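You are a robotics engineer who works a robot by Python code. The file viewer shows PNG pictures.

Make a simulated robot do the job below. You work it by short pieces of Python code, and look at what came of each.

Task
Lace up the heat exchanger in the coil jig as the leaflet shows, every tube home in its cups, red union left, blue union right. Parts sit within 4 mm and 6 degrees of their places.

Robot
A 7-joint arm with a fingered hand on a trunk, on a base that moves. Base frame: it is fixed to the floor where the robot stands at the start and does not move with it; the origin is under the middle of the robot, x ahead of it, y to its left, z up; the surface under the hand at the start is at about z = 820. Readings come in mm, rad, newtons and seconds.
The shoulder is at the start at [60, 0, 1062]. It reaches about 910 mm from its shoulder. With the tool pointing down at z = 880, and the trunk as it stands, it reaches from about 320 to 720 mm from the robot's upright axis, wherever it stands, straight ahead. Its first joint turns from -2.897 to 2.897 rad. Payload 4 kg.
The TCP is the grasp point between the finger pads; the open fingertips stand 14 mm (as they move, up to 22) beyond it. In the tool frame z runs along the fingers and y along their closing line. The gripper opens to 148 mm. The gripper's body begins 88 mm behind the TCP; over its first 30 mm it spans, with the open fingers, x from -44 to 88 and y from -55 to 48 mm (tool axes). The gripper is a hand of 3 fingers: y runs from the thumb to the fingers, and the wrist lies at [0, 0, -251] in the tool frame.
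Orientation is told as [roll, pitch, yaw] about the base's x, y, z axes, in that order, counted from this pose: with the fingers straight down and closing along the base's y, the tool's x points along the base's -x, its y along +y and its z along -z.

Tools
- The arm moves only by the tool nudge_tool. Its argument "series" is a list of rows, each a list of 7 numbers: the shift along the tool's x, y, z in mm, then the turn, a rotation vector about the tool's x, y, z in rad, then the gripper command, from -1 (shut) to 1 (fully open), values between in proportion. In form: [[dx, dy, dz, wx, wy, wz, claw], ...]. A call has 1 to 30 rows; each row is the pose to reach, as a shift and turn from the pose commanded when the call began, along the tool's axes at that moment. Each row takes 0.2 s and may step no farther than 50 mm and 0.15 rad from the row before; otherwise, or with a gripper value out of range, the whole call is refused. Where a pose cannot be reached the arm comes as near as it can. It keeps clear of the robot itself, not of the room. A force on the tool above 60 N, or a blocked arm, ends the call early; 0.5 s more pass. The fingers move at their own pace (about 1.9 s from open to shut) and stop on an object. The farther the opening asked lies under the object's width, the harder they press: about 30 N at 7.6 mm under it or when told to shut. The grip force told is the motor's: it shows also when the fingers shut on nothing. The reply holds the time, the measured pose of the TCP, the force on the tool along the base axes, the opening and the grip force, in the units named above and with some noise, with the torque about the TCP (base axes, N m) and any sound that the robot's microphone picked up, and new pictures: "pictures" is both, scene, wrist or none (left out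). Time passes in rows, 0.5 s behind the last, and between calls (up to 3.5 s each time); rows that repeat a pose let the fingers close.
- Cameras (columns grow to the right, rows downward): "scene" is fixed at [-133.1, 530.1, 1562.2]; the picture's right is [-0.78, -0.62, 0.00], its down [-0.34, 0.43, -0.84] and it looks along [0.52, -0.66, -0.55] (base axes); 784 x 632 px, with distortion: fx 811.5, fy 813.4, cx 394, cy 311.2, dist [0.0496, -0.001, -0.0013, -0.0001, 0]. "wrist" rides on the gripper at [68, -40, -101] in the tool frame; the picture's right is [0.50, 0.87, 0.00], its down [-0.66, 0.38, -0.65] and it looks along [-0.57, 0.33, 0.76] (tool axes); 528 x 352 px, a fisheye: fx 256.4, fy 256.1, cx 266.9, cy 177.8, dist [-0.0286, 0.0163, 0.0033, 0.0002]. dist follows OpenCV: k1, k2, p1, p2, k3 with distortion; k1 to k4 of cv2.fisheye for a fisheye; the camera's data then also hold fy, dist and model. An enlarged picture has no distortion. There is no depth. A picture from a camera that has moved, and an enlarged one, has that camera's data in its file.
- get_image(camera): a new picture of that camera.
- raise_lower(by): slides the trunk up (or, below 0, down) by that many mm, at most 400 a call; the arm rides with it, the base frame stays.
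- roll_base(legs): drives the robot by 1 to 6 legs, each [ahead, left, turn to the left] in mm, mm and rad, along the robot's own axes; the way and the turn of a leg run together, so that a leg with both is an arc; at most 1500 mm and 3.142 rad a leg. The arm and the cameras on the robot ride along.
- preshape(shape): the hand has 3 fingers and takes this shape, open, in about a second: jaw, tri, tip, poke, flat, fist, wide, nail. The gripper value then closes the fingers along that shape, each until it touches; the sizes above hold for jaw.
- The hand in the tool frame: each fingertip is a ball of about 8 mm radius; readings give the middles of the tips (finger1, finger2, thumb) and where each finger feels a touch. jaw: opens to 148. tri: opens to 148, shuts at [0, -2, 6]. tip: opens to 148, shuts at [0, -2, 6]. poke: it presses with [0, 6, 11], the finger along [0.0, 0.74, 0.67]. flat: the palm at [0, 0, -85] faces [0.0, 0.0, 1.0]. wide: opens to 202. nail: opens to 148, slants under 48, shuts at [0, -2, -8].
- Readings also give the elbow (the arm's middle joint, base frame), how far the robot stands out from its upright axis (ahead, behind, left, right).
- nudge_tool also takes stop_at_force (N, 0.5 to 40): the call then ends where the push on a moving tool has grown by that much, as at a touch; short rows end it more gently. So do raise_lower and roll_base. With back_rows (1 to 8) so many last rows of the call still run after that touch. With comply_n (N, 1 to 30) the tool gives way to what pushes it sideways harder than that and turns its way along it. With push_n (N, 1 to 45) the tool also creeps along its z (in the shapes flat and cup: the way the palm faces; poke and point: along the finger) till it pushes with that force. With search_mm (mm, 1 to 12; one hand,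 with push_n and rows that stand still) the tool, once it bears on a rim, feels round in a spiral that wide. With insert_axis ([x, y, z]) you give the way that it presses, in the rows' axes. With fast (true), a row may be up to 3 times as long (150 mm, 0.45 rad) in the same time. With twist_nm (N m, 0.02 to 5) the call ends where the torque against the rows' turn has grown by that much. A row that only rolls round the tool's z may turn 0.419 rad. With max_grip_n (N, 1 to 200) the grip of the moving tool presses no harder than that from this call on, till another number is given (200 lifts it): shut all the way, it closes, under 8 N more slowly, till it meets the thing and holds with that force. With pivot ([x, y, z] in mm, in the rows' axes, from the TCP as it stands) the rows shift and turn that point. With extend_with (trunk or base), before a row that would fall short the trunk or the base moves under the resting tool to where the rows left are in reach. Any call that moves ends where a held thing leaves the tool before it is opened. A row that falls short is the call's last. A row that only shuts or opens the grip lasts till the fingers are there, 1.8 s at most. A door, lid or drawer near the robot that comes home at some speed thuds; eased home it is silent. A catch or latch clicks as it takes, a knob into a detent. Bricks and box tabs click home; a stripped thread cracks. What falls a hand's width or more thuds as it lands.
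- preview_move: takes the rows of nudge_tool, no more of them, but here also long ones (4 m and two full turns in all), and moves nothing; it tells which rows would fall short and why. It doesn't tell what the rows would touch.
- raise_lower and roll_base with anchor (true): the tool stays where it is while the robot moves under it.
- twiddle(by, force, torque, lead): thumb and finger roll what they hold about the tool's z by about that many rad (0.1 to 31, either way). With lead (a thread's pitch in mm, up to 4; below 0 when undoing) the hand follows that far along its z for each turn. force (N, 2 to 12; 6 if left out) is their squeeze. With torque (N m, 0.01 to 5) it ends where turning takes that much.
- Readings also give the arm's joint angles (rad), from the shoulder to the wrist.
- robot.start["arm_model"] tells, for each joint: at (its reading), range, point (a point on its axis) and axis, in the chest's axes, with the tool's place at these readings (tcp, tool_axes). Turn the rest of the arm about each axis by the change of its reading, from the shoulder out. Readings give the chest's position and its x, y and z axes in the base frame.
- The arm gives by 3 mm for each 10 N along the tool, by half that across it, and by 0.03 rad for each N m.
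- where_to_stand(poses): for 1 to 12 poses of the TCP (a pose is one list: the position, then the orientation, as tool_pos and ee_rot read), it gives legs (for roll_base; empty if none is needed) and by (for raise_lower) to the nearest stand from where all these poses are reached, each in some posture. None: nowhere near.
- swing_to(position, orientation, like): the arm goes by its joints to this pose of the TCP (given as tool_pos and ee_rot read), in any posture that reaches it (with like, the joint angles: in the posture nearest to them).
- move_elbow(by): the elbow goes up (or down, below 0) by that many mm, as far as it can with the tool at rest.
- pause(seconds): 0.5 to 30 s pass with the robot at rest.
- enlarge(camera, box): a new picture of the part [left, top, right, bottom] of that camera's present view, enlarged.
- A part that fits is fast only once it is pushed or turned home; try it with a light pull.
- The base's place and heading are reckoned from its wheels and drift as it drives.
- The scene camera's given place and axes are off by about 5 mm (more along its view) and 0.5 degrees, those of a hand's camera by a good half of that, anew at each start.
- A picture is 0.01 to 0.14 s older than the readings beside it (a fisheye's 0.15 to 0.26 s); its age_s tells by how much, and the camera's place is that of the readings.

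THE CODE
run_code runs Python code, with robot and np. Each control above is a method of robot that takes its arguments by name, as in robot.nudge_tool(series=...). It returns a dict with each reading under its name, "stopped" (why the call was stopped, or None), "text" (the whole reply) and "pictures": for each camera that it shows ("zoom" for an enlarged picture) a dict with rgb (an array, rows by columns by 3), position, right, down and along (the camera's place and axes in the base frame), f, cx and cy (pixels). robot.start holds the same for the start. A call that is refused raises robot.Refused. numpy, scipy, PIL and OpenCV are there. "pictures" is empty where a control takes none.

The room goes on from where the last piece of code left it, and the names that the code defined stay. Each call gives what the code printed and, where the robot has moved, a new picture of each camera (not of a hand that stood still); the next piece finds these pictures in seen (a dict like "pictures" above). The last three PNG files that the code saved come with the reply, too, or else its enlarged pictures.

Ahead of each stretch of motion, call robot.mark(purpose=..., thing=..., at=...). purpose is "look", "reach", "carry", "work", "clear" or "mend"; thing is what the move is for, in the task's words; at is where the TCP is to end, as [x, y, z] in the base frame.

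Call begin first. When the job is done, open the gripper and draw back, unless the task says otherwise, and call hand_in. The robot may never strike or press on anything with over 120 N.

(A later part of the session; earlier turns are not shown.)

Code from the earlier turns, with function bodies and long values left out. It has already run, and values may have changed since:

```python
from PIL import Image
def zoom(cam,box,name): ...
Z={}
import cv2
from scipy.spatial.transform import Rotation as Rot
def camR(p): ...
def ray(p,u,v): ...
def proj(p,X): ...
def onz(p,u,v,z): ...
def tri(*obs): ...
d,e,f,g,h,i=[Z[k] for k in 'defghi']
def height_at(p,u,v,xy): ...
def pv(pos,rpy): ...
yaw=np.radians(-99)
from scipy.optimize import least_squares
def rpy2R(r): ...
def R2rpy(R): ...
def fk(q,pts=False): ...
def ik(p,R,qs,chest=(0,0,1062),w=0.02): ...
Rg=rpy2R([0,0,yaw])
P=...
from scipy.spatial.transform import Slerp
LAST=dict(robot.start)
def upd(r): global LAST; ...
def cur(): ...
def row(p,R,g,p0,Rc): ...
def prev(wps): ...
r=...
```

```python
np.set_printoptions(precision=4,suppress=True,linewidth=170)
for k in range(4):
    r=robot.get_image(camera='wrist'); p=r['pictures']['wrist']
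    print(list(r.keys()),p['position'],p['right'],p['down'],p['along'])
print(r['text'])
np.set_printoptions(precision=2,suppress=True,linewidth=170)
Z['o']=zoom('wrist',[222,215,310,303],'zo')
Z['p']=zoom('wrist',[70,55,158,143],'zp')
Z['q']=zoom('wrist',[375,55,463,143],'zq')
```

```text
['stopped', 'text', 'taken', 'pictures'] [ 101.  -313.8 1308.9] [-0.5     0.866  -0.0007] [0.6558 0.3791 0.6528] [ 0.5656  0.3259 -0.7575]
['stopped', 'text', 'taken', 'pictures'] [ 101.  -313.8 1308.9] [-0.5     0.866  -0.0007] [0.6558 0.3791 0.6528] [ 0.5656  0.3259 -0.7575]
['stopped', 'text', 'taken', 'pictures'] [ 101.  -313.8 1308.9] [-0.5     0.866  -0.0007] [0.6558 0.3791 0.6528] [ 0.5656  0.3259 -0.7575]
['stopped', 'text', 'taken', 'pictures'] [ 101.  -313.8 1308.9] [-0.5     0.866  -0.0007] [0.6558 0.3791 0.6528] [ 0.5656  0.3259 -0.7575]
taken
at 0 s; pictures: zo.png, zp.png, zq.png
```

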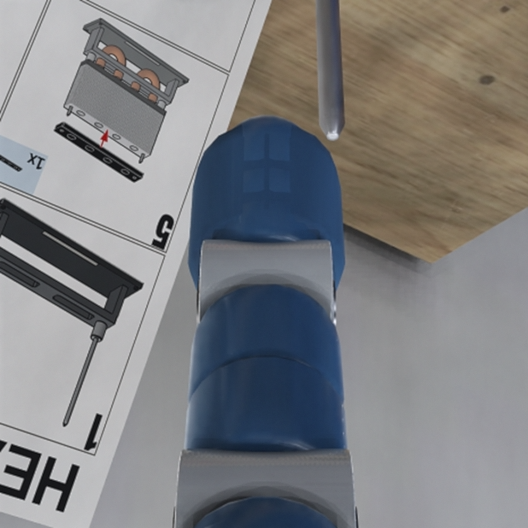

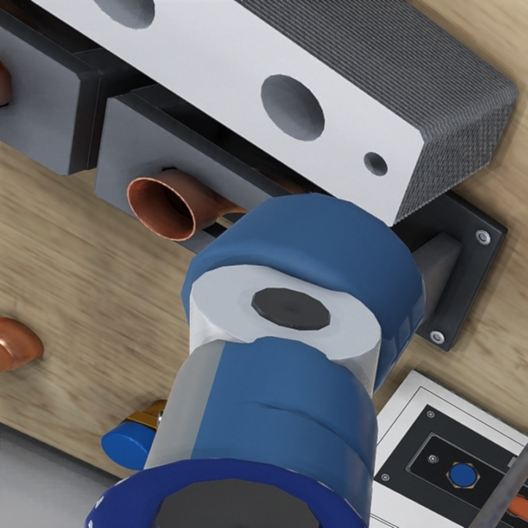

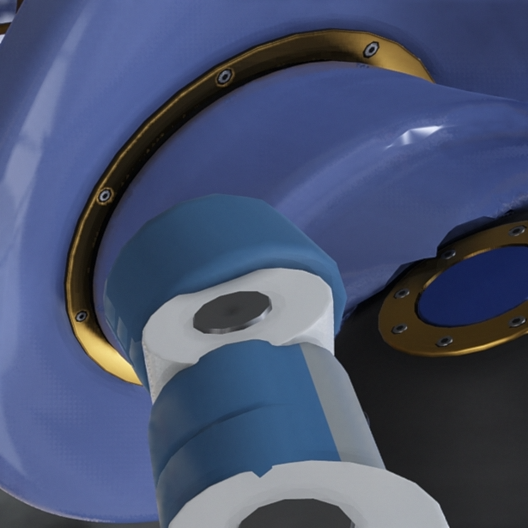

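```python
def show(r):
    print({k:r.get(k) for k in ('stopped','t','tool_pos','ee_rot','wrist_force','moment','finger_gap','grip_force','joint angles','elbow','chest position')})
robot.mark(purpose='reach',thing='first lower return bend',at=[360,-549,1020])
r=upd(robot.roll_base(legs=[[-36,-205,0]]))
print(r['text'])
```

```text
t: 2.0
tool_pos: [133.3, -480.1, 1209.4]
ee_rot: [0.0, -0.001, -0.001]
wrist_force: [-0.1, 1.1, -0.5]
moment: [-0.04, 0.01, 0.01]
finger_gap: 147.9
grip_force: 0.0
shape: jaw
fingertips: [[71.2, 41.0, 5.5], [-70.9, 40.7, 5.9], [0.0, -82.4, 6.1]]
joint angles: [0.178, -0.276, -0.77, 1.674, -0.192, 1.667, -2.519]
elbow: [-44.7, -221.9, 1393.2]
trunk travel left (down, up): [-497.0, 93.0]
robot x, y, heading: [-36.9, -202.5, -0.001]
stands out: [261.0, 320.0, 317.0, 366.0]
chest position: [-34.9, -205.6, 1061.9]
chest axes: [[1.0, -0.0008, 0.0], [0.0008, 1.0, -0.0007], [0.0, 0.0007, 1.0]]
at 2 s; pictures: scene, wrist
```

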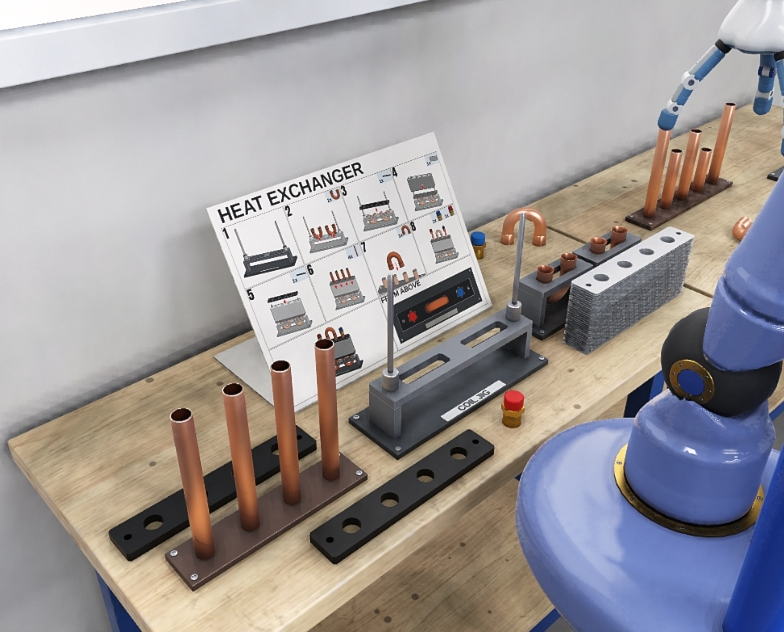

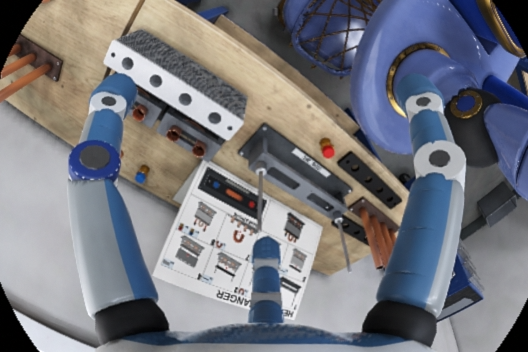

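```python
from scipy import ndimage as ndi
FULL={}
def full(cam):
    FULL[cam]=robot.get_image(camera=cam)['pictures'][cam]; return FULL[cam]
def zat(cam,X,half=None,name=None):
    p=FULL[cam]; H,W=p['rgb'].shape[:2]
    uv=proj(p,X); c=(uv.min(0)+uv.max(0))/2
    if half is None: half=(65,53) if cam=='scene' else (44,44)
    if np.isscalar(half): half=(half,half*632/784) if cam=='scene' else (half,half)
    hx,hy=half
    cx=np.clip(c[0],hx,W-hx);cy=np.clip(c[1],hy,H-hy)
    z=robot.enlarge(camera=cam,box=[int(round(v)) for v in (cx-hx,cy-hy,cx+hx,cy+hy)])['pictures']['zoom']
    z['cam']=cam
    if name: Image.fromarray(z['rgb']).save(name+'.png')
    return z
def sample(p,X,img=None):
    uv=proj(p,X.reshape(-1,3))
    img=p['rgb'].astype(float) if img is None else img
    out=np.stack([ndi.map_coordinates(img[...,c],[uv[:,1],uv[:,0]],order=1,cval=0) for c in range(img.shape[2])],-1)
    return out.reshape(X.shape[:-1]+(img.shape[2],))
def rect(p,C,half=25,n=200):
    t=np.linspace(half,-half,n); X=np.zeros((n,n,3))+np.array(C,float)
    X[...,0]+=t[:,None];X[...,1]+=t[None,:]
    return sample(p,X).clip(0,255).astype(np.uint8)
def fitc(p,C,r0,search=5,dr=1.0,sign=0,arc=None):
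    # horizontal circle near C: returns centre on plane z=C[2], radius, score
    C=np.array(C,float); img=ndi.gaussian_filter(p['rgb'].astype(float),(0.7,0.7,0))
    res=0.1; half=r0+dr+search+2; n=int(2*half/res)+1
    t=(np.arange(n)-(n-1)/2)*res; X=np.zeros((n,n,3))+C; X[...,0]+=t[:,None];X[...,1]+=t[None,:]
    I=np.sqrt(sample(p,X,img).clip(0)+4)
    gx=ndi.gaussian_filter(I,(1.5,1.5,0),order=(1,0,0));gy=ndi.gaussian_filter(I,(1.5,1.5,0),order=(0,1,0))
    a=np.linspace(0,2*np.pi,90,endpoint=False) if arc is None else np.radians(np.linspace(arc[0],arc[1],90))
    ca,sa=np.cos(a),np.sin(a)
    def sc(cs):
        ix=np.round((cs[:,0,None]+cs[:,2,None]*ca)/res+(n-1)/2).astype(int).clip(0,n-1);iy=np.round((cs[:,1,None]+cs[:,2,None]*sa)/res+(n-1)/2).astype(int).clip(0,n-1)
        g=gx[ix,iy]*ca[None,:,None]+gy[ix,iy]*sa[None,:,None]
        g=np.linalg.norm(g,axis=2) if sign==0 else (sign*g.sum(2)).clip(0)
        return np.sqrt(g).mean(1)
    def grid(c,s,st,rs):
        g=np.arange(-s,s+1e-6,st); return np.array(np.meshgrid(c[0]+g,c[1]+g,rs)).reshape(3,-1).T
    G=grid((0,0),search,0.25,np.arange(r0-dr,r0+dr+1e-6,0.25));b=G[sc(G).argmax()]
    G=grid(b,0.35,0.05,b[2]+(np.arange(-0.25,0.26,0.05) if dr>0 else np.zeros(1)));S=sc(G);b=G[S.argmax()]
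    return C+[b[0],b[1],0],b[2],S.max()
def tile(p,C,r,half=None,label=''):
    half=half or r+8; n=190; im=rect(p,C,half,n).copy()
    for a in np.linspace(0,2*np.pi,16,endpoint=False):
        cv2.circle(im,(int(round((n-1)/2+r/half*(n-1)/2*np.cos(a))),int(round((n-1)/2+r/half*(n-1)/2*np.sin(a)))),1,(0,255,0),-1)
    cv2.putText(im,label,(2,12),0,0.42,(255,255,0),1); return im
def mosaic(ts,name,cols=6):
    ts=list(ts)
    while len(ts)%cols: ts.append(np.zeros_like(ts[0]))
    Image.fromarray(np.vstack([np.hstack(ts[k:k+cols]) for k in range(0,len(ts),cols)])).save(name+'.png')
full('scene');full('wrist')
Z['s1']=zat('scene',[(355,-560,910)],name='s1',half=80)
Z['w1']=zat('wrist',[(335,-540,910)],name='w1',half=70)
Z['w2']=zat('wrist',[(371,-245,900)],name='w2',half=80)
```

```text
at 2 s; pictures: s1.png, w1.png, w2.png
```

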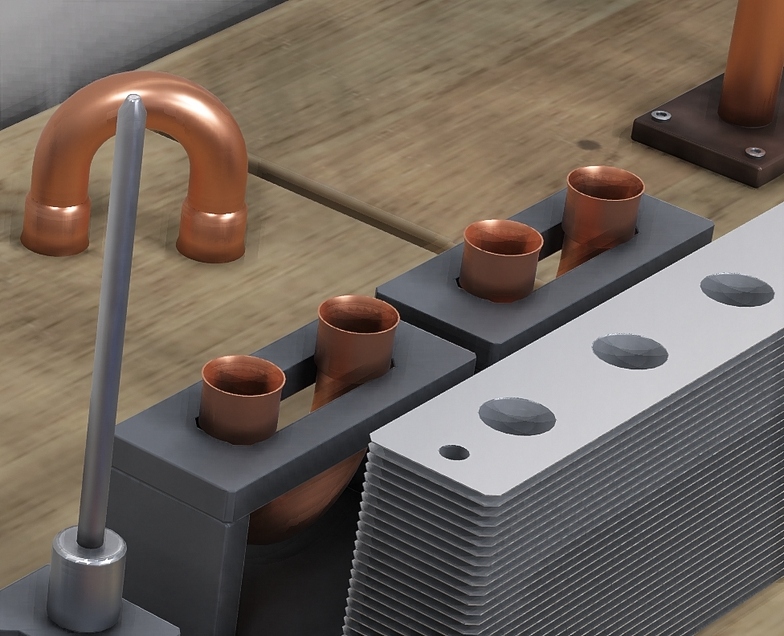

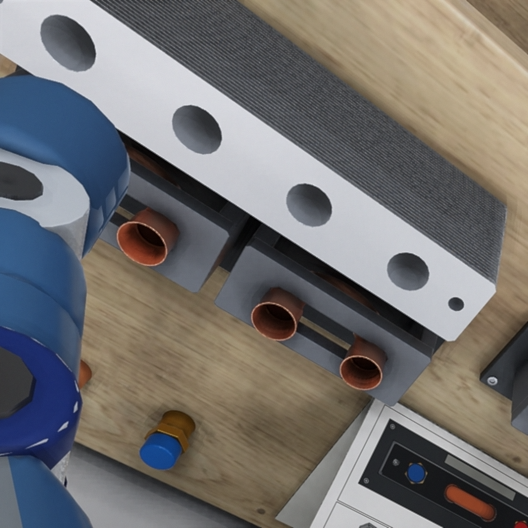

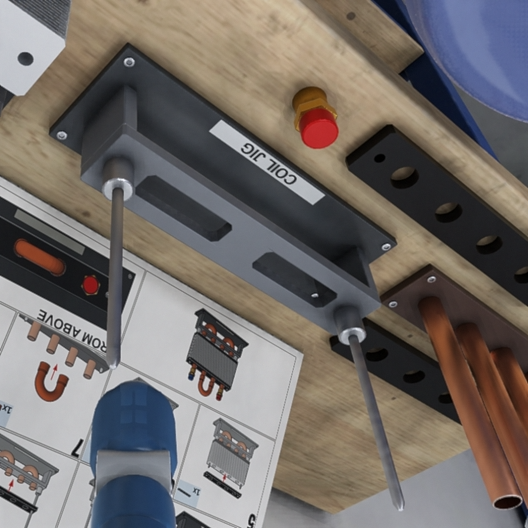

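```python
U=np.array([0.157,0.9876,0]);U/=np.linalg.norm(U);N=np.array([U[1],-U[0],0]);ZZ=np.array([0,0,1.])
LM={}
def lm(n,X,r,dr=1.0,sign=0): LM[n]=dict(X=np.array(X,float),r=r,dr=dr,sign=sign)
F0=np.array([278.1,-493.1,931.8])
for k in range(4): lm(f'F{k+1}',F0-60.5*k*U,12.3,1,1)
lm('Fa',F0+32*U,5,1,1);lm('Fb',F0-213.5*U,5,1,1)
lm('c1',(369,-489.5,913.5),13.2,0.8);lm('c2',(359.6,-549.4,913.5),13.2,0.8);lm('c3',(348.6,-628.8,913.5),13.2,0.8);lm('c4',(339.5,-689.5,913.5),13.2,0.8)
lm('jNL',(354.2,-93.1,831),4,0.8,-1);lm('jNR',(307,-382.6,831),4,0.8,-1)
lm('jFL',onz(d,77,498,831)-[2,0,0],4,0.8,-1);lm('jFR',onz(Z['w2'],62,135,831),4,0.8,-1)
for k,X in enumerate([(391.1,-5.5),(401,54),(410.9,113.4),(420.4,173.4)]): lm(f't{k+1}',(*X,1029.7),10.5,0.8,1)
P0=np.array([315.1,43.7,831.8])
for k in range(4): lm(f'p{k+1}',P0-60.5*(3-k)*U,12.3,1)
lm('pa',(281.5,-167.3,831.5),5,1);lm('pb',(321.6,74.7,831.5),5,1)
lm('sN',onz(e,281,519,831)-[2,0,0],4,0.8,-1)
lm('rNR',(364,-27,831),4,0.8,-1)
lm('xa',(402.5,-903.5,833),4,0.8,-1);lm('xb',(361.3,-898.5,833),4,0.8,-1)
CAL=dict(wrist=np.zeros(6),scene=np.zeros(6))
def corr(p,cam=None,cal=None):
    cam=cam or p['cam']; c=CAL[cam] if cal is None else cal
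    R=camR(p); Uu,_,Vt=np.linalg.svd(R); R=Uu@Vt
    q=dict(p); q['position']=np.array(p['position'])+R@c[:3]; R2=R@Rot.from_rotvec(c[3:]).as_matrix()
    q['right'],q['down'],q['along']=R2.T; return q
OBS=[];VIEW=[0]
def observe(cam,names,search=4,name=None,epoch=1):
    p=full(cam); VIEW[0]+=1; ts=[];out=[]
    pc=corr(p,cam)
    for n in names:
        L=LM[n]; uv=proj(pc,L['X'])[0]; H,W=p['rgb'].shape[:2]
        if not(5<uv[0]<W-5 and 5<uv[1]<H-5): print(n,'out');continue
        dist=np.linalg.norm(L['X']-p['position']); half=max(44 if cam=='wrist' else 65,(L['r']+search+5)/dist*p['f']*1.15)
        z=zat(cam,[L['X']],half=half); zc=corr(z)
        C,r,s=fitc(zc,L['X'],L['r'],search,L['dr'],L['sign'])
        u,v=proj(zc,C)[0]
        out.append(dict(cam=cam,view=VIEW[0],n=n,p={k:z[k] for k in z if k!='rgb'},uv=(u,v),r=r,dist=dist,epoch=epoch,w=1.))
        ts.append(tile(zc,C,r,label=f'{n} r{r:.1f} s{s:.2f}')); print(n,C,C-L['X'],round(r,2))
    mosaic(ts,name or 'obs_'+cam); return out
oS=observe('scene',['F1','F2','F3','F4','Fa','Fb','c1','c2','c3','c4','jNL','jNR','jFL','t1','t2','t3','t4','p1','p2','p3','p4','pa','pb','sN','rNR','xa','xb'],search=7)
oW=observe('wrist',['F1','F2','F3','F4','Fa','Fb','c1','c2','c3','jNL','jNR','jFR','t1','p1','p2','p3','p4','pa','rNR','xa','xb'],search=7)
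```

```text
F1 [ 279.8 -493.7  931.8] [ 1.7 -0.6  0. ] 11.55
F2 [ 270.   -552.65  931.8 ] [1.4 0.2 0. ] 11.5
F3 [ 260.5  -611.65  931.8 ] [1.4  0.95 0.  ] 11.5
F4 [ 250.8  -670.55  931.8 ] [1.2 1.8 0. ] 11.5
Fa [ 284.97 -462.15  931.8 ] [ 1.85 -0.65  0.  ] 4.5
Fb [ 245.63 -701.9   931.8 ] [1.05 2.05 0.  ] 4.4
c1 [ 372.6  -492.25  913.5 ] [ 3.6  -2.75  0.  ] 12.65
c2 [ 362.75 -551.7   913.5 ] [ 3.15 -2.3   0.  ] 12.9
c3 [ 349.45 -630.2   913.5 ] [ 0.85 -1.4   0.  ] 12.95
c4 [ 340.1  -688.95  913.5 ] [0.6  0.55 0.  ] 12.65
jNL [356.   -93.65 831.  ] [ 1.8  -0.55  0.  ] 3.95
jNR [ 308.3 -384.5  831. ] [ 1.3 -1.9  0. ] 3.9
jFL [ 439.56 -107.16  831.  ] [1.85 0.45 0.  ] 4.0
t1 [ 393.9    -6.65 1029.7 ] [ 2.8  -1.15  0.  ] 9.9
t2 [ 403.75   52.95 1029.7 ] [ 2.75 -1.05  0.  ] 9.9
t3 [ 413.55  112.55 1029.7 ] [ 2.65 -0.85  0.  ] 9.95
t4 [ 423.5  172.2 1029.7] [ 3.1 -1.2  0. ] 9.95
p1 [ 288.05 -135.2   831.8 ] [1.45 0.35 0.  ] 11.6
p2 [297.8  -75.75 831.8 ] [1.7  0.05 0.  ] 11.6
p3 [307.55 -16.3  831.8 ] [ 1.95 -0.25  0.  ] 11.6
p4 [317.3   43.15 831.8 ] [ 2.2  -0.55  0.  ] 11.6
pa [ 283.15 -167.1   831.5 ] [1.65 0.2  0.  ] 4.45
pb [322.7   74.75 831.5 ] [1.1  0.05 0.  ] 4.5
sN [ 343.71 -446.92  831.  ] [2.35 0.25 0.  ] 3.8
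rNR [366.75 -28.3  831.  ] [ 2.75 -1.3   0.  ] 4.0
xa [ 407.45 -909.2   833.  ] [ 4.95 -5.7   0.  ] 4.0
xb [ 363.95 -902.15  833.  ] [ 2.65 -3.65  0.  ] 3.95
F1 [ 277.7 -497.2  931.8] [-0.4 -4.1  0. ] 11.45
F2 [ 268.05 -556.25  931.8 ] [-0.55 -3.4   0.  ] 11.45
F3 [ 258.45 -615.    931.8 ] [-0.65 -2.4   0.  ] 11.45
F4 [ 248.8  -674.15  931.8 ] [-0.8 -1.8  0. ] 11.45
Fa [ 282.77 -465.8   931.8 ] [-0.35 -4.3   0.  ] 4.4
Fb [ 243.63 -705.5   931.8 ] [-0.95 -1.55  0.  ] 4.35
c1 [ 369.45 -495.35  913.5 ] [ 0.45 -5.85  0.  ] 12.4
c2 [ 359.85 -554.2   913.5 ] [ 0.25 -4.8   0.  ] 12.45
c3 [ 347.05 -632.85  913.5 ] [-1.55 -4.05  0.  ] 12.4
jNL [352.8  -94.65 831.  ] [-1.4  -1.55  0.  ] 4.0
jNR [ 305.4  -385.15  831.  ] [-1.6  -2.55  0.  ] 3.9
jFR [ 388.2  -398.73  831.  ] [ 0.25 -0.4   0.  ] 3.95
t1 [ 390.2    -6.75 1029.7 ] [-0.9  -1.25  0.  ] 9.45
p1 [ 285.45 -136.65  831.8 ] [-1.15 -1.1   0.  ] 11.45
p2 [295.2  -77.15 831.8 ] [-0.9  -1.35  0.  ] 11.4
p3 [304.9 -17.7 831.8] [-0.7  -1.65  0.  ] 11.4
p4 [314.5  41.1 831.8] [-0.6 -2.6  0. ] 11.35
pa [ 280.65 -167.5   831.5 ] [-0.85 -0.2   0.  ] 4.3
rNR [363.25 -29.6  831.  ] [-0.75 -2.6   0.  ] 3.9
xa [ 401.8 -910.8  833. ] [-0.7 -7.3  0. ] 2.95
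xb [ 360.55 -905.7   833.  ] [-0.75 -7.2   0.  ] 4.0
at 2 s; pictures: obs_scene.png, obs_wrist.png
```

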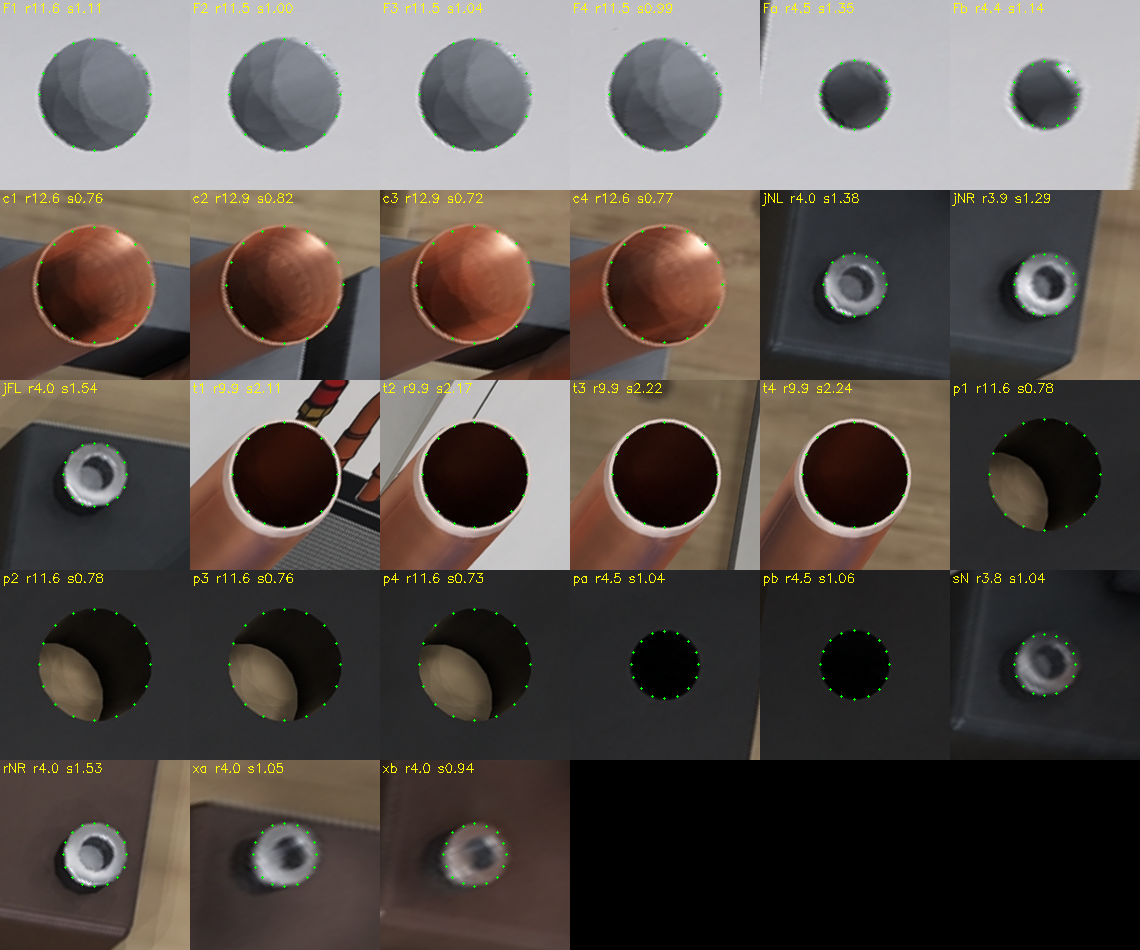

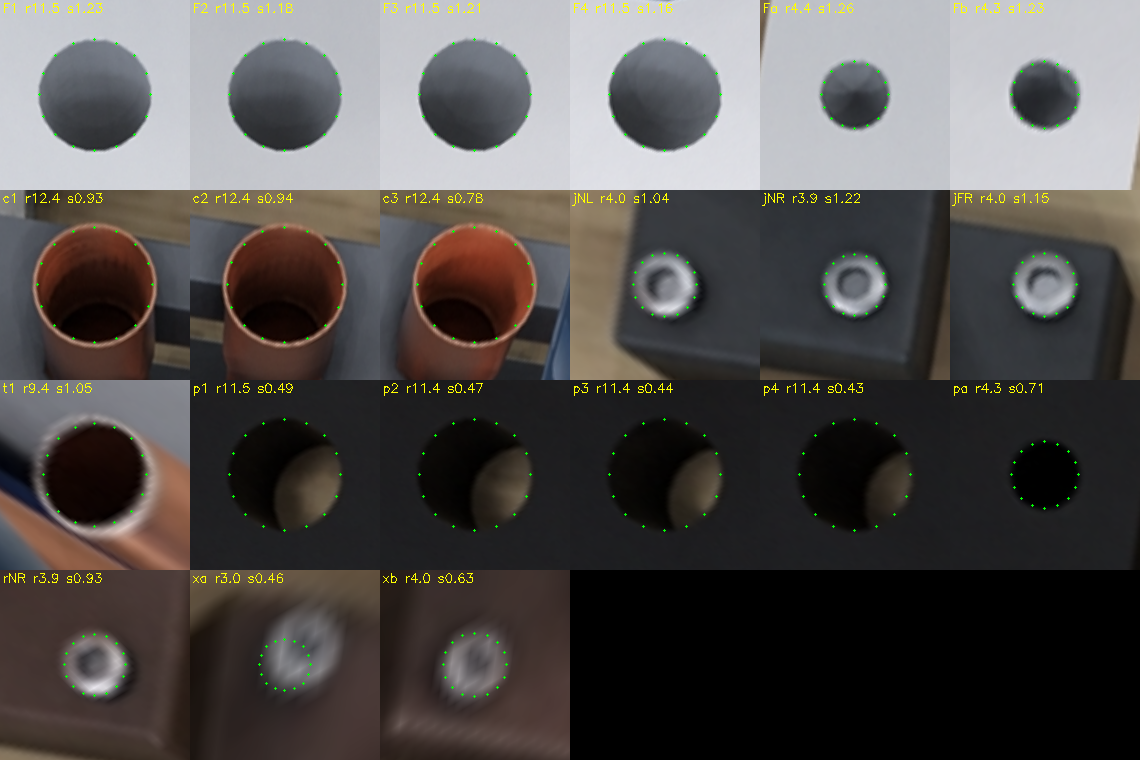

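```python
OBS+=[o for o in oS]+[o for o in oW if o['n'] not in('xa','t1')]
def G(w): return float(np.clip(2*w/148-1,-1,1))
def Ry(deg): return rpy2R([0,0,np.radians(deg)])
GRIP=[1.0]
def plan(wps,vmax=42,wmax=0.13,blend=35,acc=14,start=None):
    # wps: (pos,R,g); rounded corners, eased speed
    p0,Rc=start or cur()
    Ps=np.array([p0]+[np.array(w[0],float) for w in wps]);Rs=[Rc]+[w[1] for w in wps];Gs=np.array([GRIP[0]]+[w[2] for w in wps])
    L=[max(np.linalg.norm(Ps[k+1]-Ps[k]),Rot.from_matrix(Rs[k].T@Rs[k+1]).magnitude()*vmax/wmax,1e-3) for k in range(len(wps))]
    S=np.r_[0,np.cumsum(L)];sl=Slerp(S,Rot.from_matrix(np.array(Rs)))
    def at(s):
        b=min(blend,s,S[-1]-s); ss=np.clip(s+np.linspace(-b,b,15),0,S[-1])
        return np.array([np.interp(ss,S,Ps[:,j]).mean() for j in range(3)]),sl(ss).mean().as_matrix(),np.interp(s,S,Gs)
    n=1
    while True:
        v=np.array([min(vmax,acc*(k+0.7),acc*(n-k-0.5)) for k in range(n)])
        if v.sum()>=S[-1]: break
        n+=1
    ss=np.cumsum(v)/v.sum()*S[-1]; ss[-1]=S[-1]
    return [row(*at(min(s,S[-1])),p0,Rc) for s in ss]
def go(wps,check=True,hold=0,vmax=42,blend=35,acc=14,wmax=0.13,**kw):
    rows=plan(wps,vmax=vmax,blend=blend,acc=acc,wmax=wmax)
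    rows+= [rows[-1]]*hold
    assert len(rows)<=30,len(rows)
    if check:
        pr=robot.preview_move(series=rows)
        if 'every row is in reach' not in pr['text']: raise RuntimeError(pr['text'])
    r=upd(robot.nudge_tool(series=rows,**kw)); GRIP[0]=rows[-1][6]; show(r); return r
robot.mark(purpose='reach',thing='first lower return bend',at=[360,-554,914])
r=go([((360,-554,985),Ry(-39),G(56))])
print(r['text'])
```

```text
{'stopped': None, 't': 4.7, 'tool_pos': [359.1, -554.3, 983.6], 'ee_rot': [0.005, 0.001, -0.684], 'wrist_force': [0.1, 0.2, 0.0], 'moment': [0.0, 0.02, 0.0], 'finger_gap': 53.3, 'grip_force': 0.0, 'joint angles': [0.288, 0.553, -0.73, 1.587, 0.394, 1.157, -1.993], 'elbow': [208.0, -286.7, 1335.5], 'chest position': [-34.7, -206.0, 1061.9]}
t: 4.7
tool_pos: [359.1, -554.3, 983.6]
ee_rot: [0.005, 0.001, -0.684]
wrist_force: [0.1, 0.2, 0.0]
moment: [0.0, 0.02, 0.0]
finger_gap: 53.3
grip_force: 0.0
shape: jaw
fingertips: [[27.6, 15.2, 4.9], [-26.9, 14.2, 5.3], [-0.4, -35.0, 4.7]]
joint angles: [0.288, 0.553, -0.73, 1.587, 0.394, 1.157, -1.993]
elbow: [208.0, -286.7, 1335.5]
joints allow a turn about the tool's z of: [5.585, -1.222]
trunk travel left (down, up): [-497.0, 93.0]
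robot x, y, heading: [-36.9, -202.3, -0.001]
stands out: [468.0, 319.0, 317.0, 413.0]
chest position: [-34.7, -206.0, 1061.9]
chest axes: [[1.0, -0.0008, -0.0001], [0.0008, 1.0, 0.0001], [0.0001, -0.0001, 1.0]]
at 5 s; pictures: scene, wrist
```

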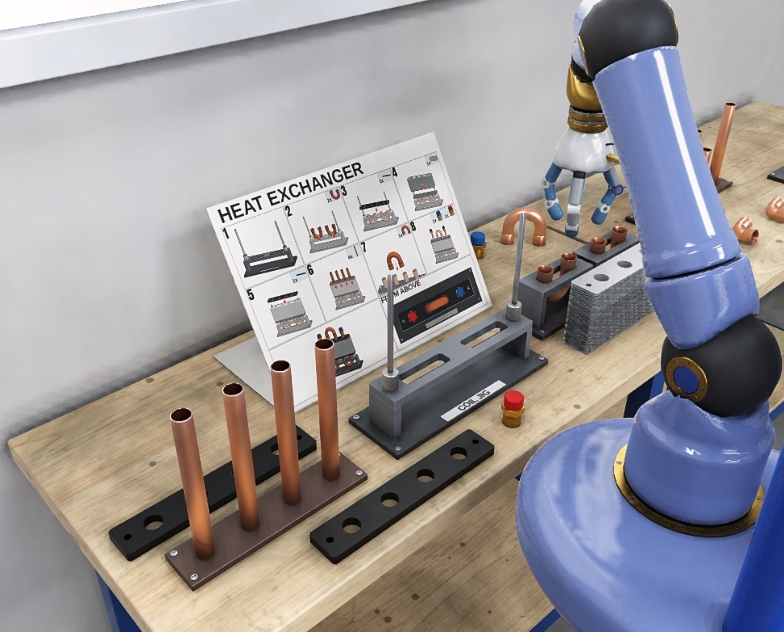

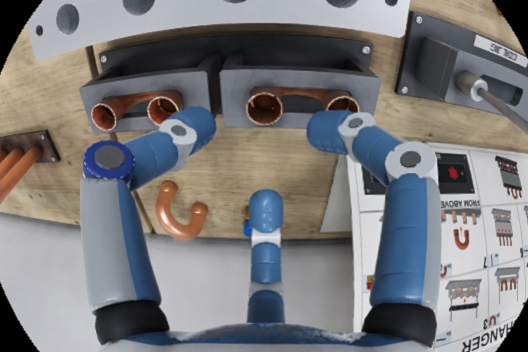

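```python
def BA(verbose=True,extra=None):
    global VOFF
    names=sorted({o['n'] for o in OBS}); ix={n:k for k,n in enumerate(names)}
    views=sorted({o['view'] for o in OBS if o['cam']=='wrist'}); vx={v:k for k,v in enumerate(views)}
    eps=sorted({o['epoch'] for o in OBS if o['cam']=='wrist' and o['epoch']!=1}); ex={e:k for k,e in enumerate(eps)}
    nL,nV,nE=len(names),len(views),len(eps)
    pos=np.array([o['p']['position'] for o in OBS],float)
    RR=[]
    for o in OBS:
        a,_,b=np.linalg.svd(camR(o['p']));RR.append(a@b)
    RR=np.array(RR)
    dd=np.array([[(o['uv'][0]-o['p']['cx'])/o['p']['f'],(o['uv'][1]-o['p']['cy'])/o['p']['f'],1] for o in OBS]);dd/=np.linalg.norm(dd,axis=1)[:,None]
    isw=np.array([o['cam']=='wrist' for o in OBS]);li=np.array([ix[o['n']] for o in OBS]);vi=np.array([vx.get(o['view'],0) for o in OBS]);ei=np.array([ex.get(o['epoch'],-1) if o['cam']=='wrist' else -1 for o in OBS])
    sig=np.array([(0.08+0.0002*o['dist']*(1.5 if o['cam']=='wrist' else 0.4))/o['w'] for o in OBS])
    X0=np.array([LM[n]['X'] for n in names])
    def un(x): return x[:6],x[6:12],x[12:12+6*nV].reshape(-1,6),x[12+6*nV:12+6*nV+3*nE].reshape(-1,3),x[12+6*nV+3*nE:].reshape(-1,3)
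    def errs(x):
        cw,cs,V,E,X=un(x)
        c=np.where(isw[:,None],cw+V[vi],cs)
        o=pos+np.einsum('nij,nj->ni',RR,c[:,:3]); dv=np.einsum('nij,nj->ni',RR,Rot.from_rotvec(c[:,3:]/1000).apply(dd))
        Xl=X[li].copy()
        for k in range(nE):
            m=ei==k; Xl[m]=Rot.from_rotvec([0,0,E[k,2]/1000]).apply(Xl[m]-PIV)+PIV+[E[k,0],E[k,1],0]
        D=Xl-o; return D-dv*(D*dv).sum(1)[:,None]
    def res(x):
        cw,cs,V,E,X=un(x); e=errs(x)/sig[:,None]
        nn=np.linalg.norm(e,axis=1); e=e/np.sqrt(np.sqrt(1+(nn/1.5)**2))[:,None]
        R=[e.ravel(),cw[:3]/2.5,cw[3:]/5,cs[:3]/5,cs[3:]/9,(V[:,:3]/0.3).ravel(),(V[:,3:]/1.0).ravel(),E.ravel()/10,(X-X0).ravel()/30]
        for a,b,D in PAIRS:
            if a in ix and b in ix:
                R.append([(X[ix[a],2]-X[ix[b],2])/0.15]+([(np.linalg.norm(X[ix[a]]-X[ix[b]])-D)/0.1] if D else []))
        return np.concatenate(R)
    sc=np.array([1,1,1,1000,1000,1000.])
    x0=np.r_[CAL['wrist']*sc,CAL['scene']*sc,np.zeros(6*nV+3*nE),X0.ravel()]
    r=least_squares(res,x0); cw,cs,V,E,X=un(r.x)
    CAL['wrist']=cw/sc;CAL['scene']=cs/sc;VOFF={v:V[k] for v,k in vx.items()}
    for e_,k in ex.items(): EOFF[e_]=E[k]
    for n in names: LM[n]['X']=X[ix[n]].copy()
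    sd=np.sqrt(np.diag(np.linalg.inv(r.jac.T@r.jac)))
    e=np.linalg.norm(errs(r.x),axis=1)
    print('wrist',cw,'sd',sd[:6]);print('scene',cs,'sd',sd[6:12]);print('rms',np.sqrt((e**2).mean()),'worst',[(OBS[k]['n'],OBS[k]['view'],round(e[k],2)) for k in np.argsort(-e)[:5]])
    print('views',{v:VOFF[v] for v in views[-3:]},EOFF)
    if verbose:
        S=sd[-3*nL:].reshape(-1,3)
        for n in (names if verbose is True else verbose): print(n,LM[n]['X'],S[ix[n]])
EOFF={};PIV=np.array([371,-245,0.])
PAIRS=[('F1','F2',60),('F2','F3',60),('F3','F4',60),('Fa','F1',0),('Fb','F4',0),('p1','p2',60),('p2','p3',60),('p3','p4',60),('pa','p1',0),('pb','p4',0),('jNL','jNR',0),('jNL','jFL',0),('jNR','jFR',0),('jNL','rNR',0),('jNL','sN',0),('t1','t2',0),('t2','t3',0),('t3','t4',0)]
BA(False)
oW=observe('wrist',['F1','F2','F3','F4','Fa','Fb','c1','c2','c3','c4','jNR','jFR','sN','xa','xb'],search=4)
```

```text
wrist [ 0.83  0.26 -0.31 -1.44  1.03 -1.62] sd [2.15 2.16 2.17 3.25 3.21 3.  ]
scene [-0.57  0.12  3.43 -1.08  2.74 -4.17] sd [3.5  3.13 2.8  3.19 3.12 3.23]
rms 0.07439416774716973 worst [('c3', 2, np.float64(0.22)), ('p1', 2, np.float64(0.2)), ('p3', 2, np.float64(0.17)), ('rNR', 2, np.float64(0.16)), ('F3', 2, np.float64(0.14))]
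views {2: array([ 0.01,  0.  , -0.  , -0.06,  0.04, -0.06])} {}
F1 out
F2 out
F3 out
F4 [ 253.55 -672.7   930.98] [3.6  0.75 0.  ] 11.2
Fa out
Fb [ 248.32 -703.23  930.98] [3.5 1.7 0. ] 4.25
c1 [ 375.23 -497.17  912.68] [ 4.35 -3.45  0.  ] 12.5
c2 [ 364.87 -555.95  913.04] [ 3.9  -3.15  0.  ] 12.55
c3 [ 351.07 -633.68  913.04] [ 3.05 -2.    0.  ] 12.4
c4 [ 340.84 -691.17  913.39] [ 2.45 -1.3   0.  ] 12.35
jNR [ 309.48 -385.59  832.43] [ 4.35 -1.75  0.  ] 4.2
jFR [ 392.25 -401.25  832.43] [ 4.35 -4.    0.  ] 3.95
sN [ 342.79 -445.43  832.45] [2.45 0.45 0.  ] 3.25
xa [ 403.94 -904.76  835.87] [ 0.65 -0.1   0.  ] 3.9
xb [ 362.93 -902.57  832.05] [0.25 2.9  0.  ] 3.9
at 5 s; pictures: obs_wrist.png
```

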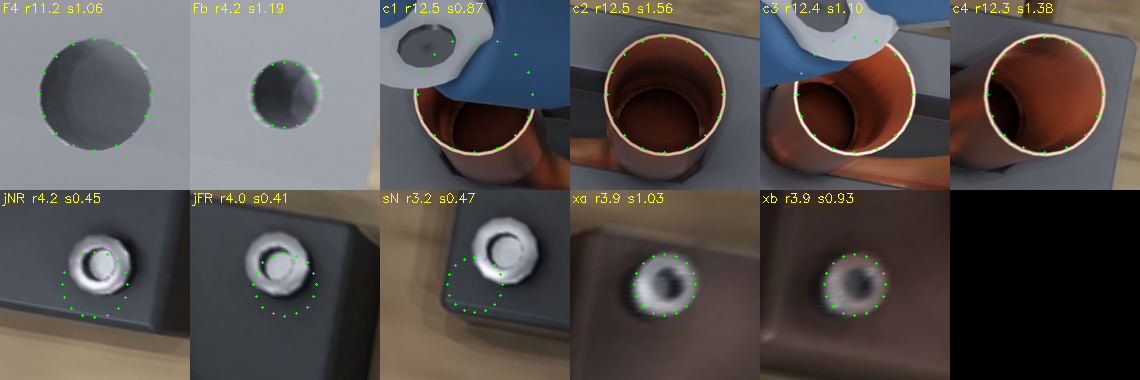

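```python
oW=observe('wrist',['F4','Fb','c1','c2','c3','c4','jNR','jFR','sN','xa','xb'],search=9)
p=FULL['wrist'];print(p['position'],camR(p))
Rt=rpy2R(LAST['ee_rot']);print('cam in tool',Rt.T@(p['position']-LAST['tool_pos']));print(Rt.T@camR(p))
OBS+=oW
BA(True)
```

```text
F4 [ 253.55 -672.7   930.98] [3.6  0.75 0.  ] 11.2
Fb [ 248.32 -703.23  930.98] [3.5 1.7 0. ] 4.25
c1 [ 375.33 -497.17  912.68] [ 4.45 -3.45  0.  ] 12.55
c2 [ 364.87 -555.95  913.04] [ 3.9  -3.15  0.  ] 12.55
c3 [ 351.12 -633.63  913.04] [ 3.1  -1.95  0.  ] 12.45
c4 [ 340.84 -691.17  913.39] [ 2.45 -1.3   0.  ] 12.35
jNR [ 312.08 -386.39  832.43] [ 6.95 -2.55  0.  ] 3.8
jFR [ 394.9  -400.3   832.43] [ 7.   -3.05  0.  ] 3.9
sN [ 346.84 -449.08  832.45] [ 6.5 -3.2  0. ] 3.9
xa [ 403.94 -904.76  835.87] [ 0.65 -0.1   0.  ] 3.9
xb [ 362.93 -902.57  832.05] [0.25 2.9  0.  ] 3.9
[ 284.  -542.6 1083.9] [[ 0.16  0.75  0.65]
 [ 0.99 -0.12 -0.1 ]
 [ 0.    0.65 -0.76]]
cam in tool [  65.7   -37.89 -100.43]
[[ 0.5  -0.66 -0.57]
 [ 0.87  0.38  0.33]
 [ 0.   -0.65  0.76]]
wrist [-1.69 -1.51 -3.06 -2.88 -1.85 -5.49] sd [1.09 1.61 1.75 1.68 2.05 2.24]
scene [-1.65  2.6   4.6   3.29  4.48  0.17] sd [3.32 2.81 2.53 2.01 2.31 2.12]
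rms 0.22735944746684017 worst [('jFR', 2, np.float64(0.63)), ('F4', 2, np.float64(0.58)), ('sN', 1, np.float64(0.54)), ('xb', 4, np.float64(0.51)), ('jNR', 4, np.float64(0.5))]
views {2: array([-0.06, -0.32,  0.44, -0.88, -1.64,  4.45]), 4: array([ 0.04,  0.3 , -0.48,  0.77,  1.56, -4.67])} {}
F1 [ 279.72 -501.02  930.03] [1.18 1.01 2.15]
F2 [ 269.84 -560.25  930.09] [1.1  0.99 2.16]
F3 [ 260.1  -619.5   930.16] [1.03 0.98 2.16]
F4 [ 250.09 -678.66  930.2 ] [0.99 0.96 2.16]
Fa [ 284.93 -469.06  930.02] [1.23 1.07 2.15]
Fb [ 244.89 -710.41  930.2 ] [0.98 0.97 2.17]
c1 [ 372.41 -499.23  912.04] [1.21 1.14 2.19]
c2 [ 362.35 -558.71  912.34] [1.13 1.11 2.2 ]
c3 [ 349.01 -637.72  912.49] [1.06 1.09 2.23]
c4 [ 339.24 -696.88  912.45] [1.05 1.23 2.29]
jFL [ 438.38 -111.24  831.18] [2.14 1.45 2.18]
jFR [ 391.12 -402.28  831.11] [1.47 1.22 2.17]
jNL [355.02 -97.33 831.18] [2.08 1.38 2.17]
jNR [ 307.23 -388.69  831.13] [1.45 1.12 2.17]
p1 [ 287.4  -138.68  831.73] [1.97 1.36 2.16]
p2 [297.23 -79.44 831.69] [2.1  1.37 2.17]
p3 [307.05 -20.16 831.66] [2.25 1.39 2.17]
p4 [316.86  39.07 831.62] [2.39 1.41 2.18]
pa [ 282.28 -170.51  831.74] [1.89 1.28 2.17]
pb [322.14  71.01 831.62] [2.48 1.5  2.18]
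rNR [365.76 -32.01 831.21] [2.24 1.45 2.18]
sN [ 343.02 -451.62  831.17] [1.35 1.12 2.18]
t1 [ 390.79   -7.58 1031.31] [9.04 9.29 9.18]
t2 [ 400.55   51.74 1031.31] [9.22 8.28 9.18]
t3 [ 410.26  111.01 1031.31] [9.41 7.29 9.18]
t4 [ 420.11  170.28 1031.31] [9.6  6.3  9.18]
xa [ 405.61 -917.26  833.16] [1.77 3.67 3.19]
xb [ 363.03 -912.83  831.53] [1.3  1.43 2.44]
at 5 s; pictures: obs_wrist.png
```

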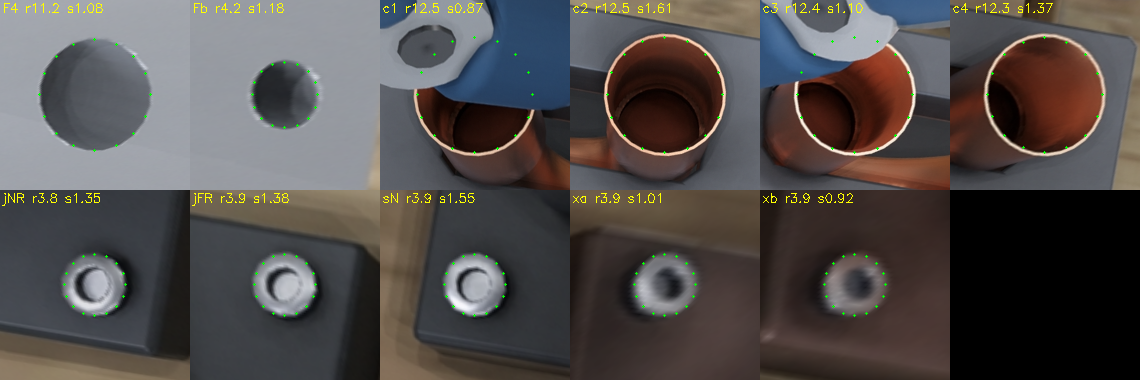

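```python
print(FULL['wrist']['age_s'],FULL['wrist']['position'])
old={o['n']:o for o in oW}
r=upd(robot.pause(seconds=0.5));show(r)
oW2=observe('wrist',['F4','Fb','c2','c4','jNR','jFR','sN','xb'],search=7)
np.set_printoptions(precision=4)
print(FULL['wrist']['position'],camR(FULL['wrist']),camR(oW[0]['p']))
np.set_printoptions(precision=2)
for o in oW2:
    a=old[o['n']];print(o['n'],onz(o['p'],*o['uv'],LM[o['n']]['X'][2])-onz(a['p'],*a['uv'],LM[o['n']]['X'][2]))
```

```text
0.221 [ 284.  -542.6 1083.9]
{'stopped': None, 't': 5.2, 'tool_pos': [359.5, -555.9, 983.4], 'ee_rot': [0.002, 0.003, -0.68], 'wrist_force': [-0.4, -0.3, -0.1], 'moment': [-0.01, 0.01, -0.01], 'finger_gap': 54.0, 'grip_force': 0.0, 'joint angles': [0.288, 0.552, -0.73, 1.587, 0.393, 1.157, -1.995], 'elbow': [208.0, -286.7, 1335.5], 'chest position': [-34.7, -206.0, 1061.9]}
F4 [ 247.84 -681.31  930.2 ] [-2.25 -2.65  0.  ] 11.65
Fb [ 242.69 -713.31  930.2 ] [-2.2 -2.9  0. ] 4.45
c2 [ 360.15 -559.11  912.34] [-2.2 -0.4  0. ] 12.8
c4 [ 337.99 -698.93  912.45] [-1.25 -2.05  0.  ] 12.75
jNR [ 303.43 -389.49  831.13] [-3.8 -0.8  0. ] 3.85
jFR [ 387.22 -402.48  831.11] [-3.9 -0.2  0. ] 3.95
sN [ 339.42 -452.07  831.17] [-3.6  -0.45  0.  ] 3.9
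xb [ 362.93 -916.48  831.53] [-0.1  -3.65  0.  ] 4.05
[ 282.1 -543.1 1085.4] [[ 0.1558  0.7479  0.6453]
 [ 0.9878 -0.1194 -0.1002]
 [ 0.002   0.653  -0.7574]] [[ 0.1604  0.7466  0.6457]
 [ 0.987  -0.124  -0.1019]
 [ 0.004   0.6536 -0.7568]]
F4 [-2.01 -3.8   0.  ]
Fb [-1.85 -4.62  0.  ]
c2 [-2.18 -0.23  0.  ]
c4 [-0.53 -2.64  0.  ]
jNR [-5.32 -0.77  0.  ]
jFR [-4.91  0.07  0.  ]
sN [-4.45 -0.44  0.  ]
xb [ 1.84 -6.    0.  ]
at 5 s; pictures: scene, wrist, obs_wrist.png
```

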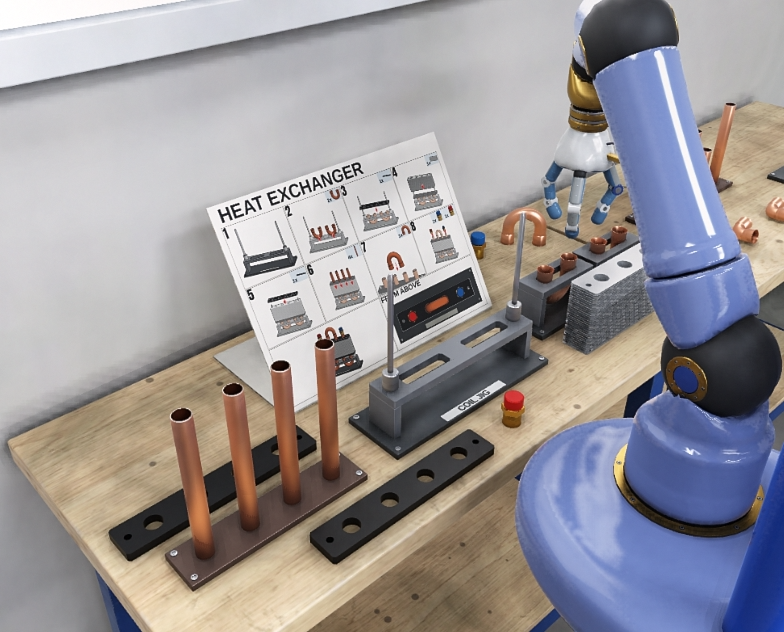

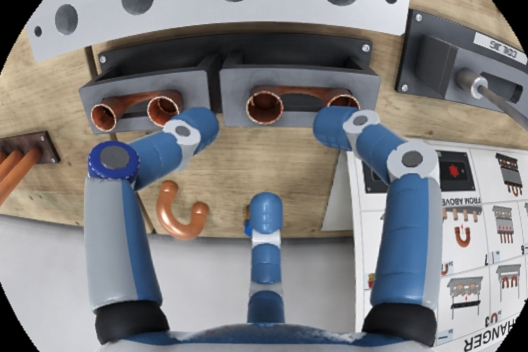

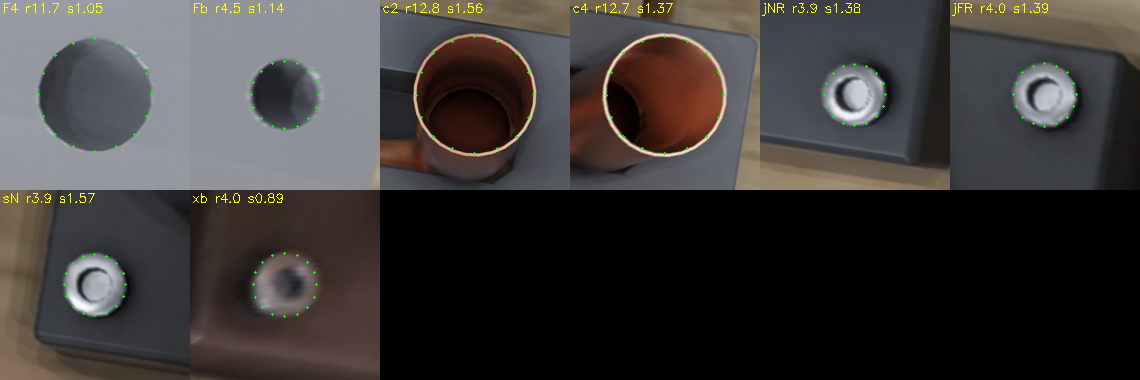

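```python
OBS=[o for o in OBS if o['view']!=4]+oW2
import inspect
PAIRS+=[('c1','c2',60),('c3','c4',60),('c2','c3',0)]
def BA(verbose=True):
    global VOFF
    names=sorted({o['n'] for o in OBS}); ix={n:k for k,n in enumerate(names)}
    views=sorted({o['view'] for o in OBS if o['cam']=='wrist'}); vx={v:k for k,v in enumerate(views)}
    eps=sorted({o['epoch'] for o in OBS if o['cam']=='wrist' and o['epoch']!=1}); ex={e:k for k,e in enumerate(eps)}
    nL,nV,nE=len(names),len(views),len(eps)
    pos=np.array([o['p']['position'] for o in OBS],float)
    RR=[]
    for o in OBS:
        a,_,b=np.linalg.svd(camR(o['p']));RR.append(a@b)
    RR=np.array(RR)
    dd=np.array([[(o['uv'][0]-o['p']['cx'])/o['p']['f'],(o['uv'][1]-o['p']['cy'])/o['p']['f'],1] for o in OBS]);dd/=np.linalg.norm(dd,axis=1)[:,None]
    isw=np.array([o['cam']=='wrist' for o in OBS]);li=np.array([ix[o['n']] for o in OBS]);vi=np.array([vx.get(o['view'],0) for o in OBS]);ei=np.array([ex.get(o['epoch'],-1) if o['cam']=='wrist' else -1 for o in OBS])
    sig=np.array([(0.06+0.0002*o['dist']*(1.3 if o['cam']=='wrist' else 0.35))/o['w'] for o in OBS])
    X0=np.array([LM[n]['X'] for n in names])
    def un(x): return x[:6],x[6:12],x[12:12+6*nV].reshape(-1,6),x[12+6*nV:12+6*nV+3*nE].reshape(-1,3),x[12+6*nV+3*nE:].reshape(-1,3)
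    def errs(x):
        cw,cs,V,E,X=un(x)
        c=np.where(isw[:,None],cw+V[vi],cs)
        o=pos+np.einsum('nij,nj->ni',RR,c[:,:3]); dv=np.einsum('nij,nj->ni',RR,Rot.from_rotvec(c[:,3:]/1000).apply(dd))
        Xl=X[li].copy()
        for k in range(nE):
            m=ei==k; Xl[m]=Rot.from_rotvec([0,0,E[k,2]/1000]).apply(Xl[m]-PIV)+PIV+[E[k,0],E[k,1],0]
        D=Xl-o; return D-dv*(D*dv).sum(1)[:,None]
    pa=np.array([(ix[a],ix[b],D) for a,b,D in PAIRS if a in ix and b in ix]);pa_,pb_,pD=pa[:,0].astype(int),pa[:,1].astype(int),pa[:,2]
    def res(x):
        cw,cs,V,E,X=un(x); e=errs(x)/sig[:,None]
        nn=np.linalg.norm(e,axis=1); e=e/np.sqrt(np.sqrt(1+(nn/2)**2))[:,None]
        return np.concatenate([e.ravel(),cw[:3]/1.8,cw[3:]/4,cs[:3]/4,cs[3:]/7,(V[:,:3]/0.8).ravel(),(V[:,3:]/2.2).ravel(),E.ravel()/10,(X-X0).ravel()/100,(X[pa_,2]-X[pb_,2])/0.15,((np.linalg.norm(X[pa_]-X[pb_],axis=1)-pD)/0.07)[pD>0]])
    sc=np.array([1,1,1,1000,1000,1000.])
    x0=np.r_[CAL['wrist']*sc,CAL['scene']*sc,np.array([VOFF.get(v,np.zeros(6)) for v in views]).ravel(),np.zeros(3*nE),X0.ravel()]
    r=least_squares(res,x0,max_nfev=30); cw,cs,V,E,X=un(r.x)
    CAL['wrist']=cw/sc;CAL['scene']=cs/sc;VOFF={v:V[k] for v,k in vx.items()}
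    for e_,k in ex.items(): EOFF[e_]=E[k]
    for n in names: LM[n]['X']=X[ix[n]].copy()
    sd=np.sqrt(np.diag(np.linalg.inv(r.jac.T@r.jac)))
    e=np.linalg.norm(errs(r.x),axis=1)
    print('wrist',cw,'sd',sd[:6]);print('scene',cs,'sd',sd[6:12]);print('rms',round(np.sqrt((e**2).mean()),3),'worst',[(OBS[k]['n'],OBS[k]['view'],round(float(e[k]),2)) for k in np.argsort(-e)[:5]])
    print('views',{v:VOFF[v] for v in views[-3:]},EOFF)
    if verbose:
        S=sd[-3*nL:].reshape(-1,3)
        for n in (names if verbose is True else verbose): print(n,LM[n]['X'],S[ix[n]])
PAIRS=[p for p in PAIRS if p[0][0]!='t']+[('t1','t2',60),('t2','t3',60),('t3','t4',60)]
BA(True)
# nominal mount
CAMT=np.array([68,-40,-101.]); 
def unit(v): v=np.array(v,float);return v/np.linalg.norm(v)
_r=unit([0.5,0.866,0]);_a=unit([-0.5656,0.3262,0.7575]);_a=unit(_a-_r*(_a@_r));CAMR=np.array([_r,np.cross(_a,_r),_a]).T
print(CAMR)
for o in [OBS[-1],[o for o in OBS if o['view']==2][0],dict(p=robot.start['pictures']['wrist'])]:
    Rc=camR(o['p']);Rt=Rc@CAMR.T;print(o['p']['position']-Rt@CAMT,R2rpy(Rt)*1000)
```

```text
wrist [ 0.7  -1.26 -1.77 -1.3  -1.8  -0.52] sd [1.28 1.44 1.5  2.29 2.13 2.21]
scene [ 0.34 -0.01  4.77  0.34  3.76 -1.65] sd [2.79 2.3  2.04 1.89 2.13 2.1 ]
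rms 0.082 worst [('c3', 2, 0.26), ('rNR', 2, 0.2), ('p1', 2, 0.18), ('pa', 2, 0.16), ('p3', 2, 0.16)]
views {2: array([-0.43, -0.24, -0.01, -1.34, -0.41, -0.3 ]), 5: array([ 0.57, -0.01, -0.34,  0.94, -0.14,  0.14])} {}
F1 [ 277.77 -498.44  931.26] [1.46 1.34 1.78]
F2 [ 268.   -557.64  931.26] [1.45 1.34 1.78]
F3 [ 258.4  -616.85  931.24] [1.45 1.33 1.78]
F4 [ 248.67 -676.06  931.24] [1.47 1.33 1.79]
Fa [ 282.95 -466.87  931.24] [1.48 1.35 1.78]
Fb [ 243.47 -707.56  931.22] [1.48 1.34 1.79]
c1 [ 370.05 -496.63  913.24] [1.5  1.41 1.85]
c2 [ 360.17 -555.82  913.31] [1.48 1.4  1.85]
c3 [ 346.99 -634.66  913.32] [1.49 1.41 1.85]
c4 [ 337.6  -693.92  913.27] [1.5  1.4  1.85]
jFL [ 435.4  -110.    832.55] [2.08 1.56 1.82]
jFR [ 387.77 -400.17  832.57] [1.69 1.45 1.81]
jNL [352.42 -96.51 832.55] [1.99 1.48 1.81]
jNR [ 304.74 -386.72  832.56] [1.64 1.38 1.8 ]
p1 [ 285.08 -138.14  833.11] [1.91 1.44 1.78]
p2 [294.83 -78.91 833.07] [2.   1.45 1.78]
p3 [304.57 -19.69 833.04] [2.1  1.46 1.79]
p4 [314.34  39.51 832.99] [2.21 1.47 1.8 ]
pa [ 279.97 -169.61  833.17] [1.87 1.42 1.78]
pb [319.53  71.22 832.99] [2.27 1.51 1.81]
rNR [363.1  -31.39 832.55] [2.1  1.51 1.81]
sN [ 340.09 -449.19  832.52] [1.61 1.4  1.82]
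t1 [ 389.19   -7.91 1031.56] [2.09 1.87 2.  ]
t2 [ 398.93   51.29 1031.56] [2.21 1.88 2.01]
t3 [ 408.6   110.51 1031.56] [2.35 1.88 2.04]
t4 [ 418.42  169.7  1031.56] [2.49 1.89 2.06]
xa [ 405.12 -916.79  831.87] [31.52 84.76 42.76]
xb [ 361.36 -909.14  832.19] [1.83 1.75 2.08]
[[ 0.5  -0.66 -0.57]
 [ 0.87  0.38  0.33]
 [ 0.   -0.65  0.76]]
[ 360.18 -554.56  984.41] [   1.85    0.9  -680.07]
[ 133.59 -479.28 1209.48] [1.05 0.9  0.33]
[ 169.03 -273.87 1207.89] [-0.65 -0.26 -0.03]
at 5 s; pictures: none, as the robot has not moved
```

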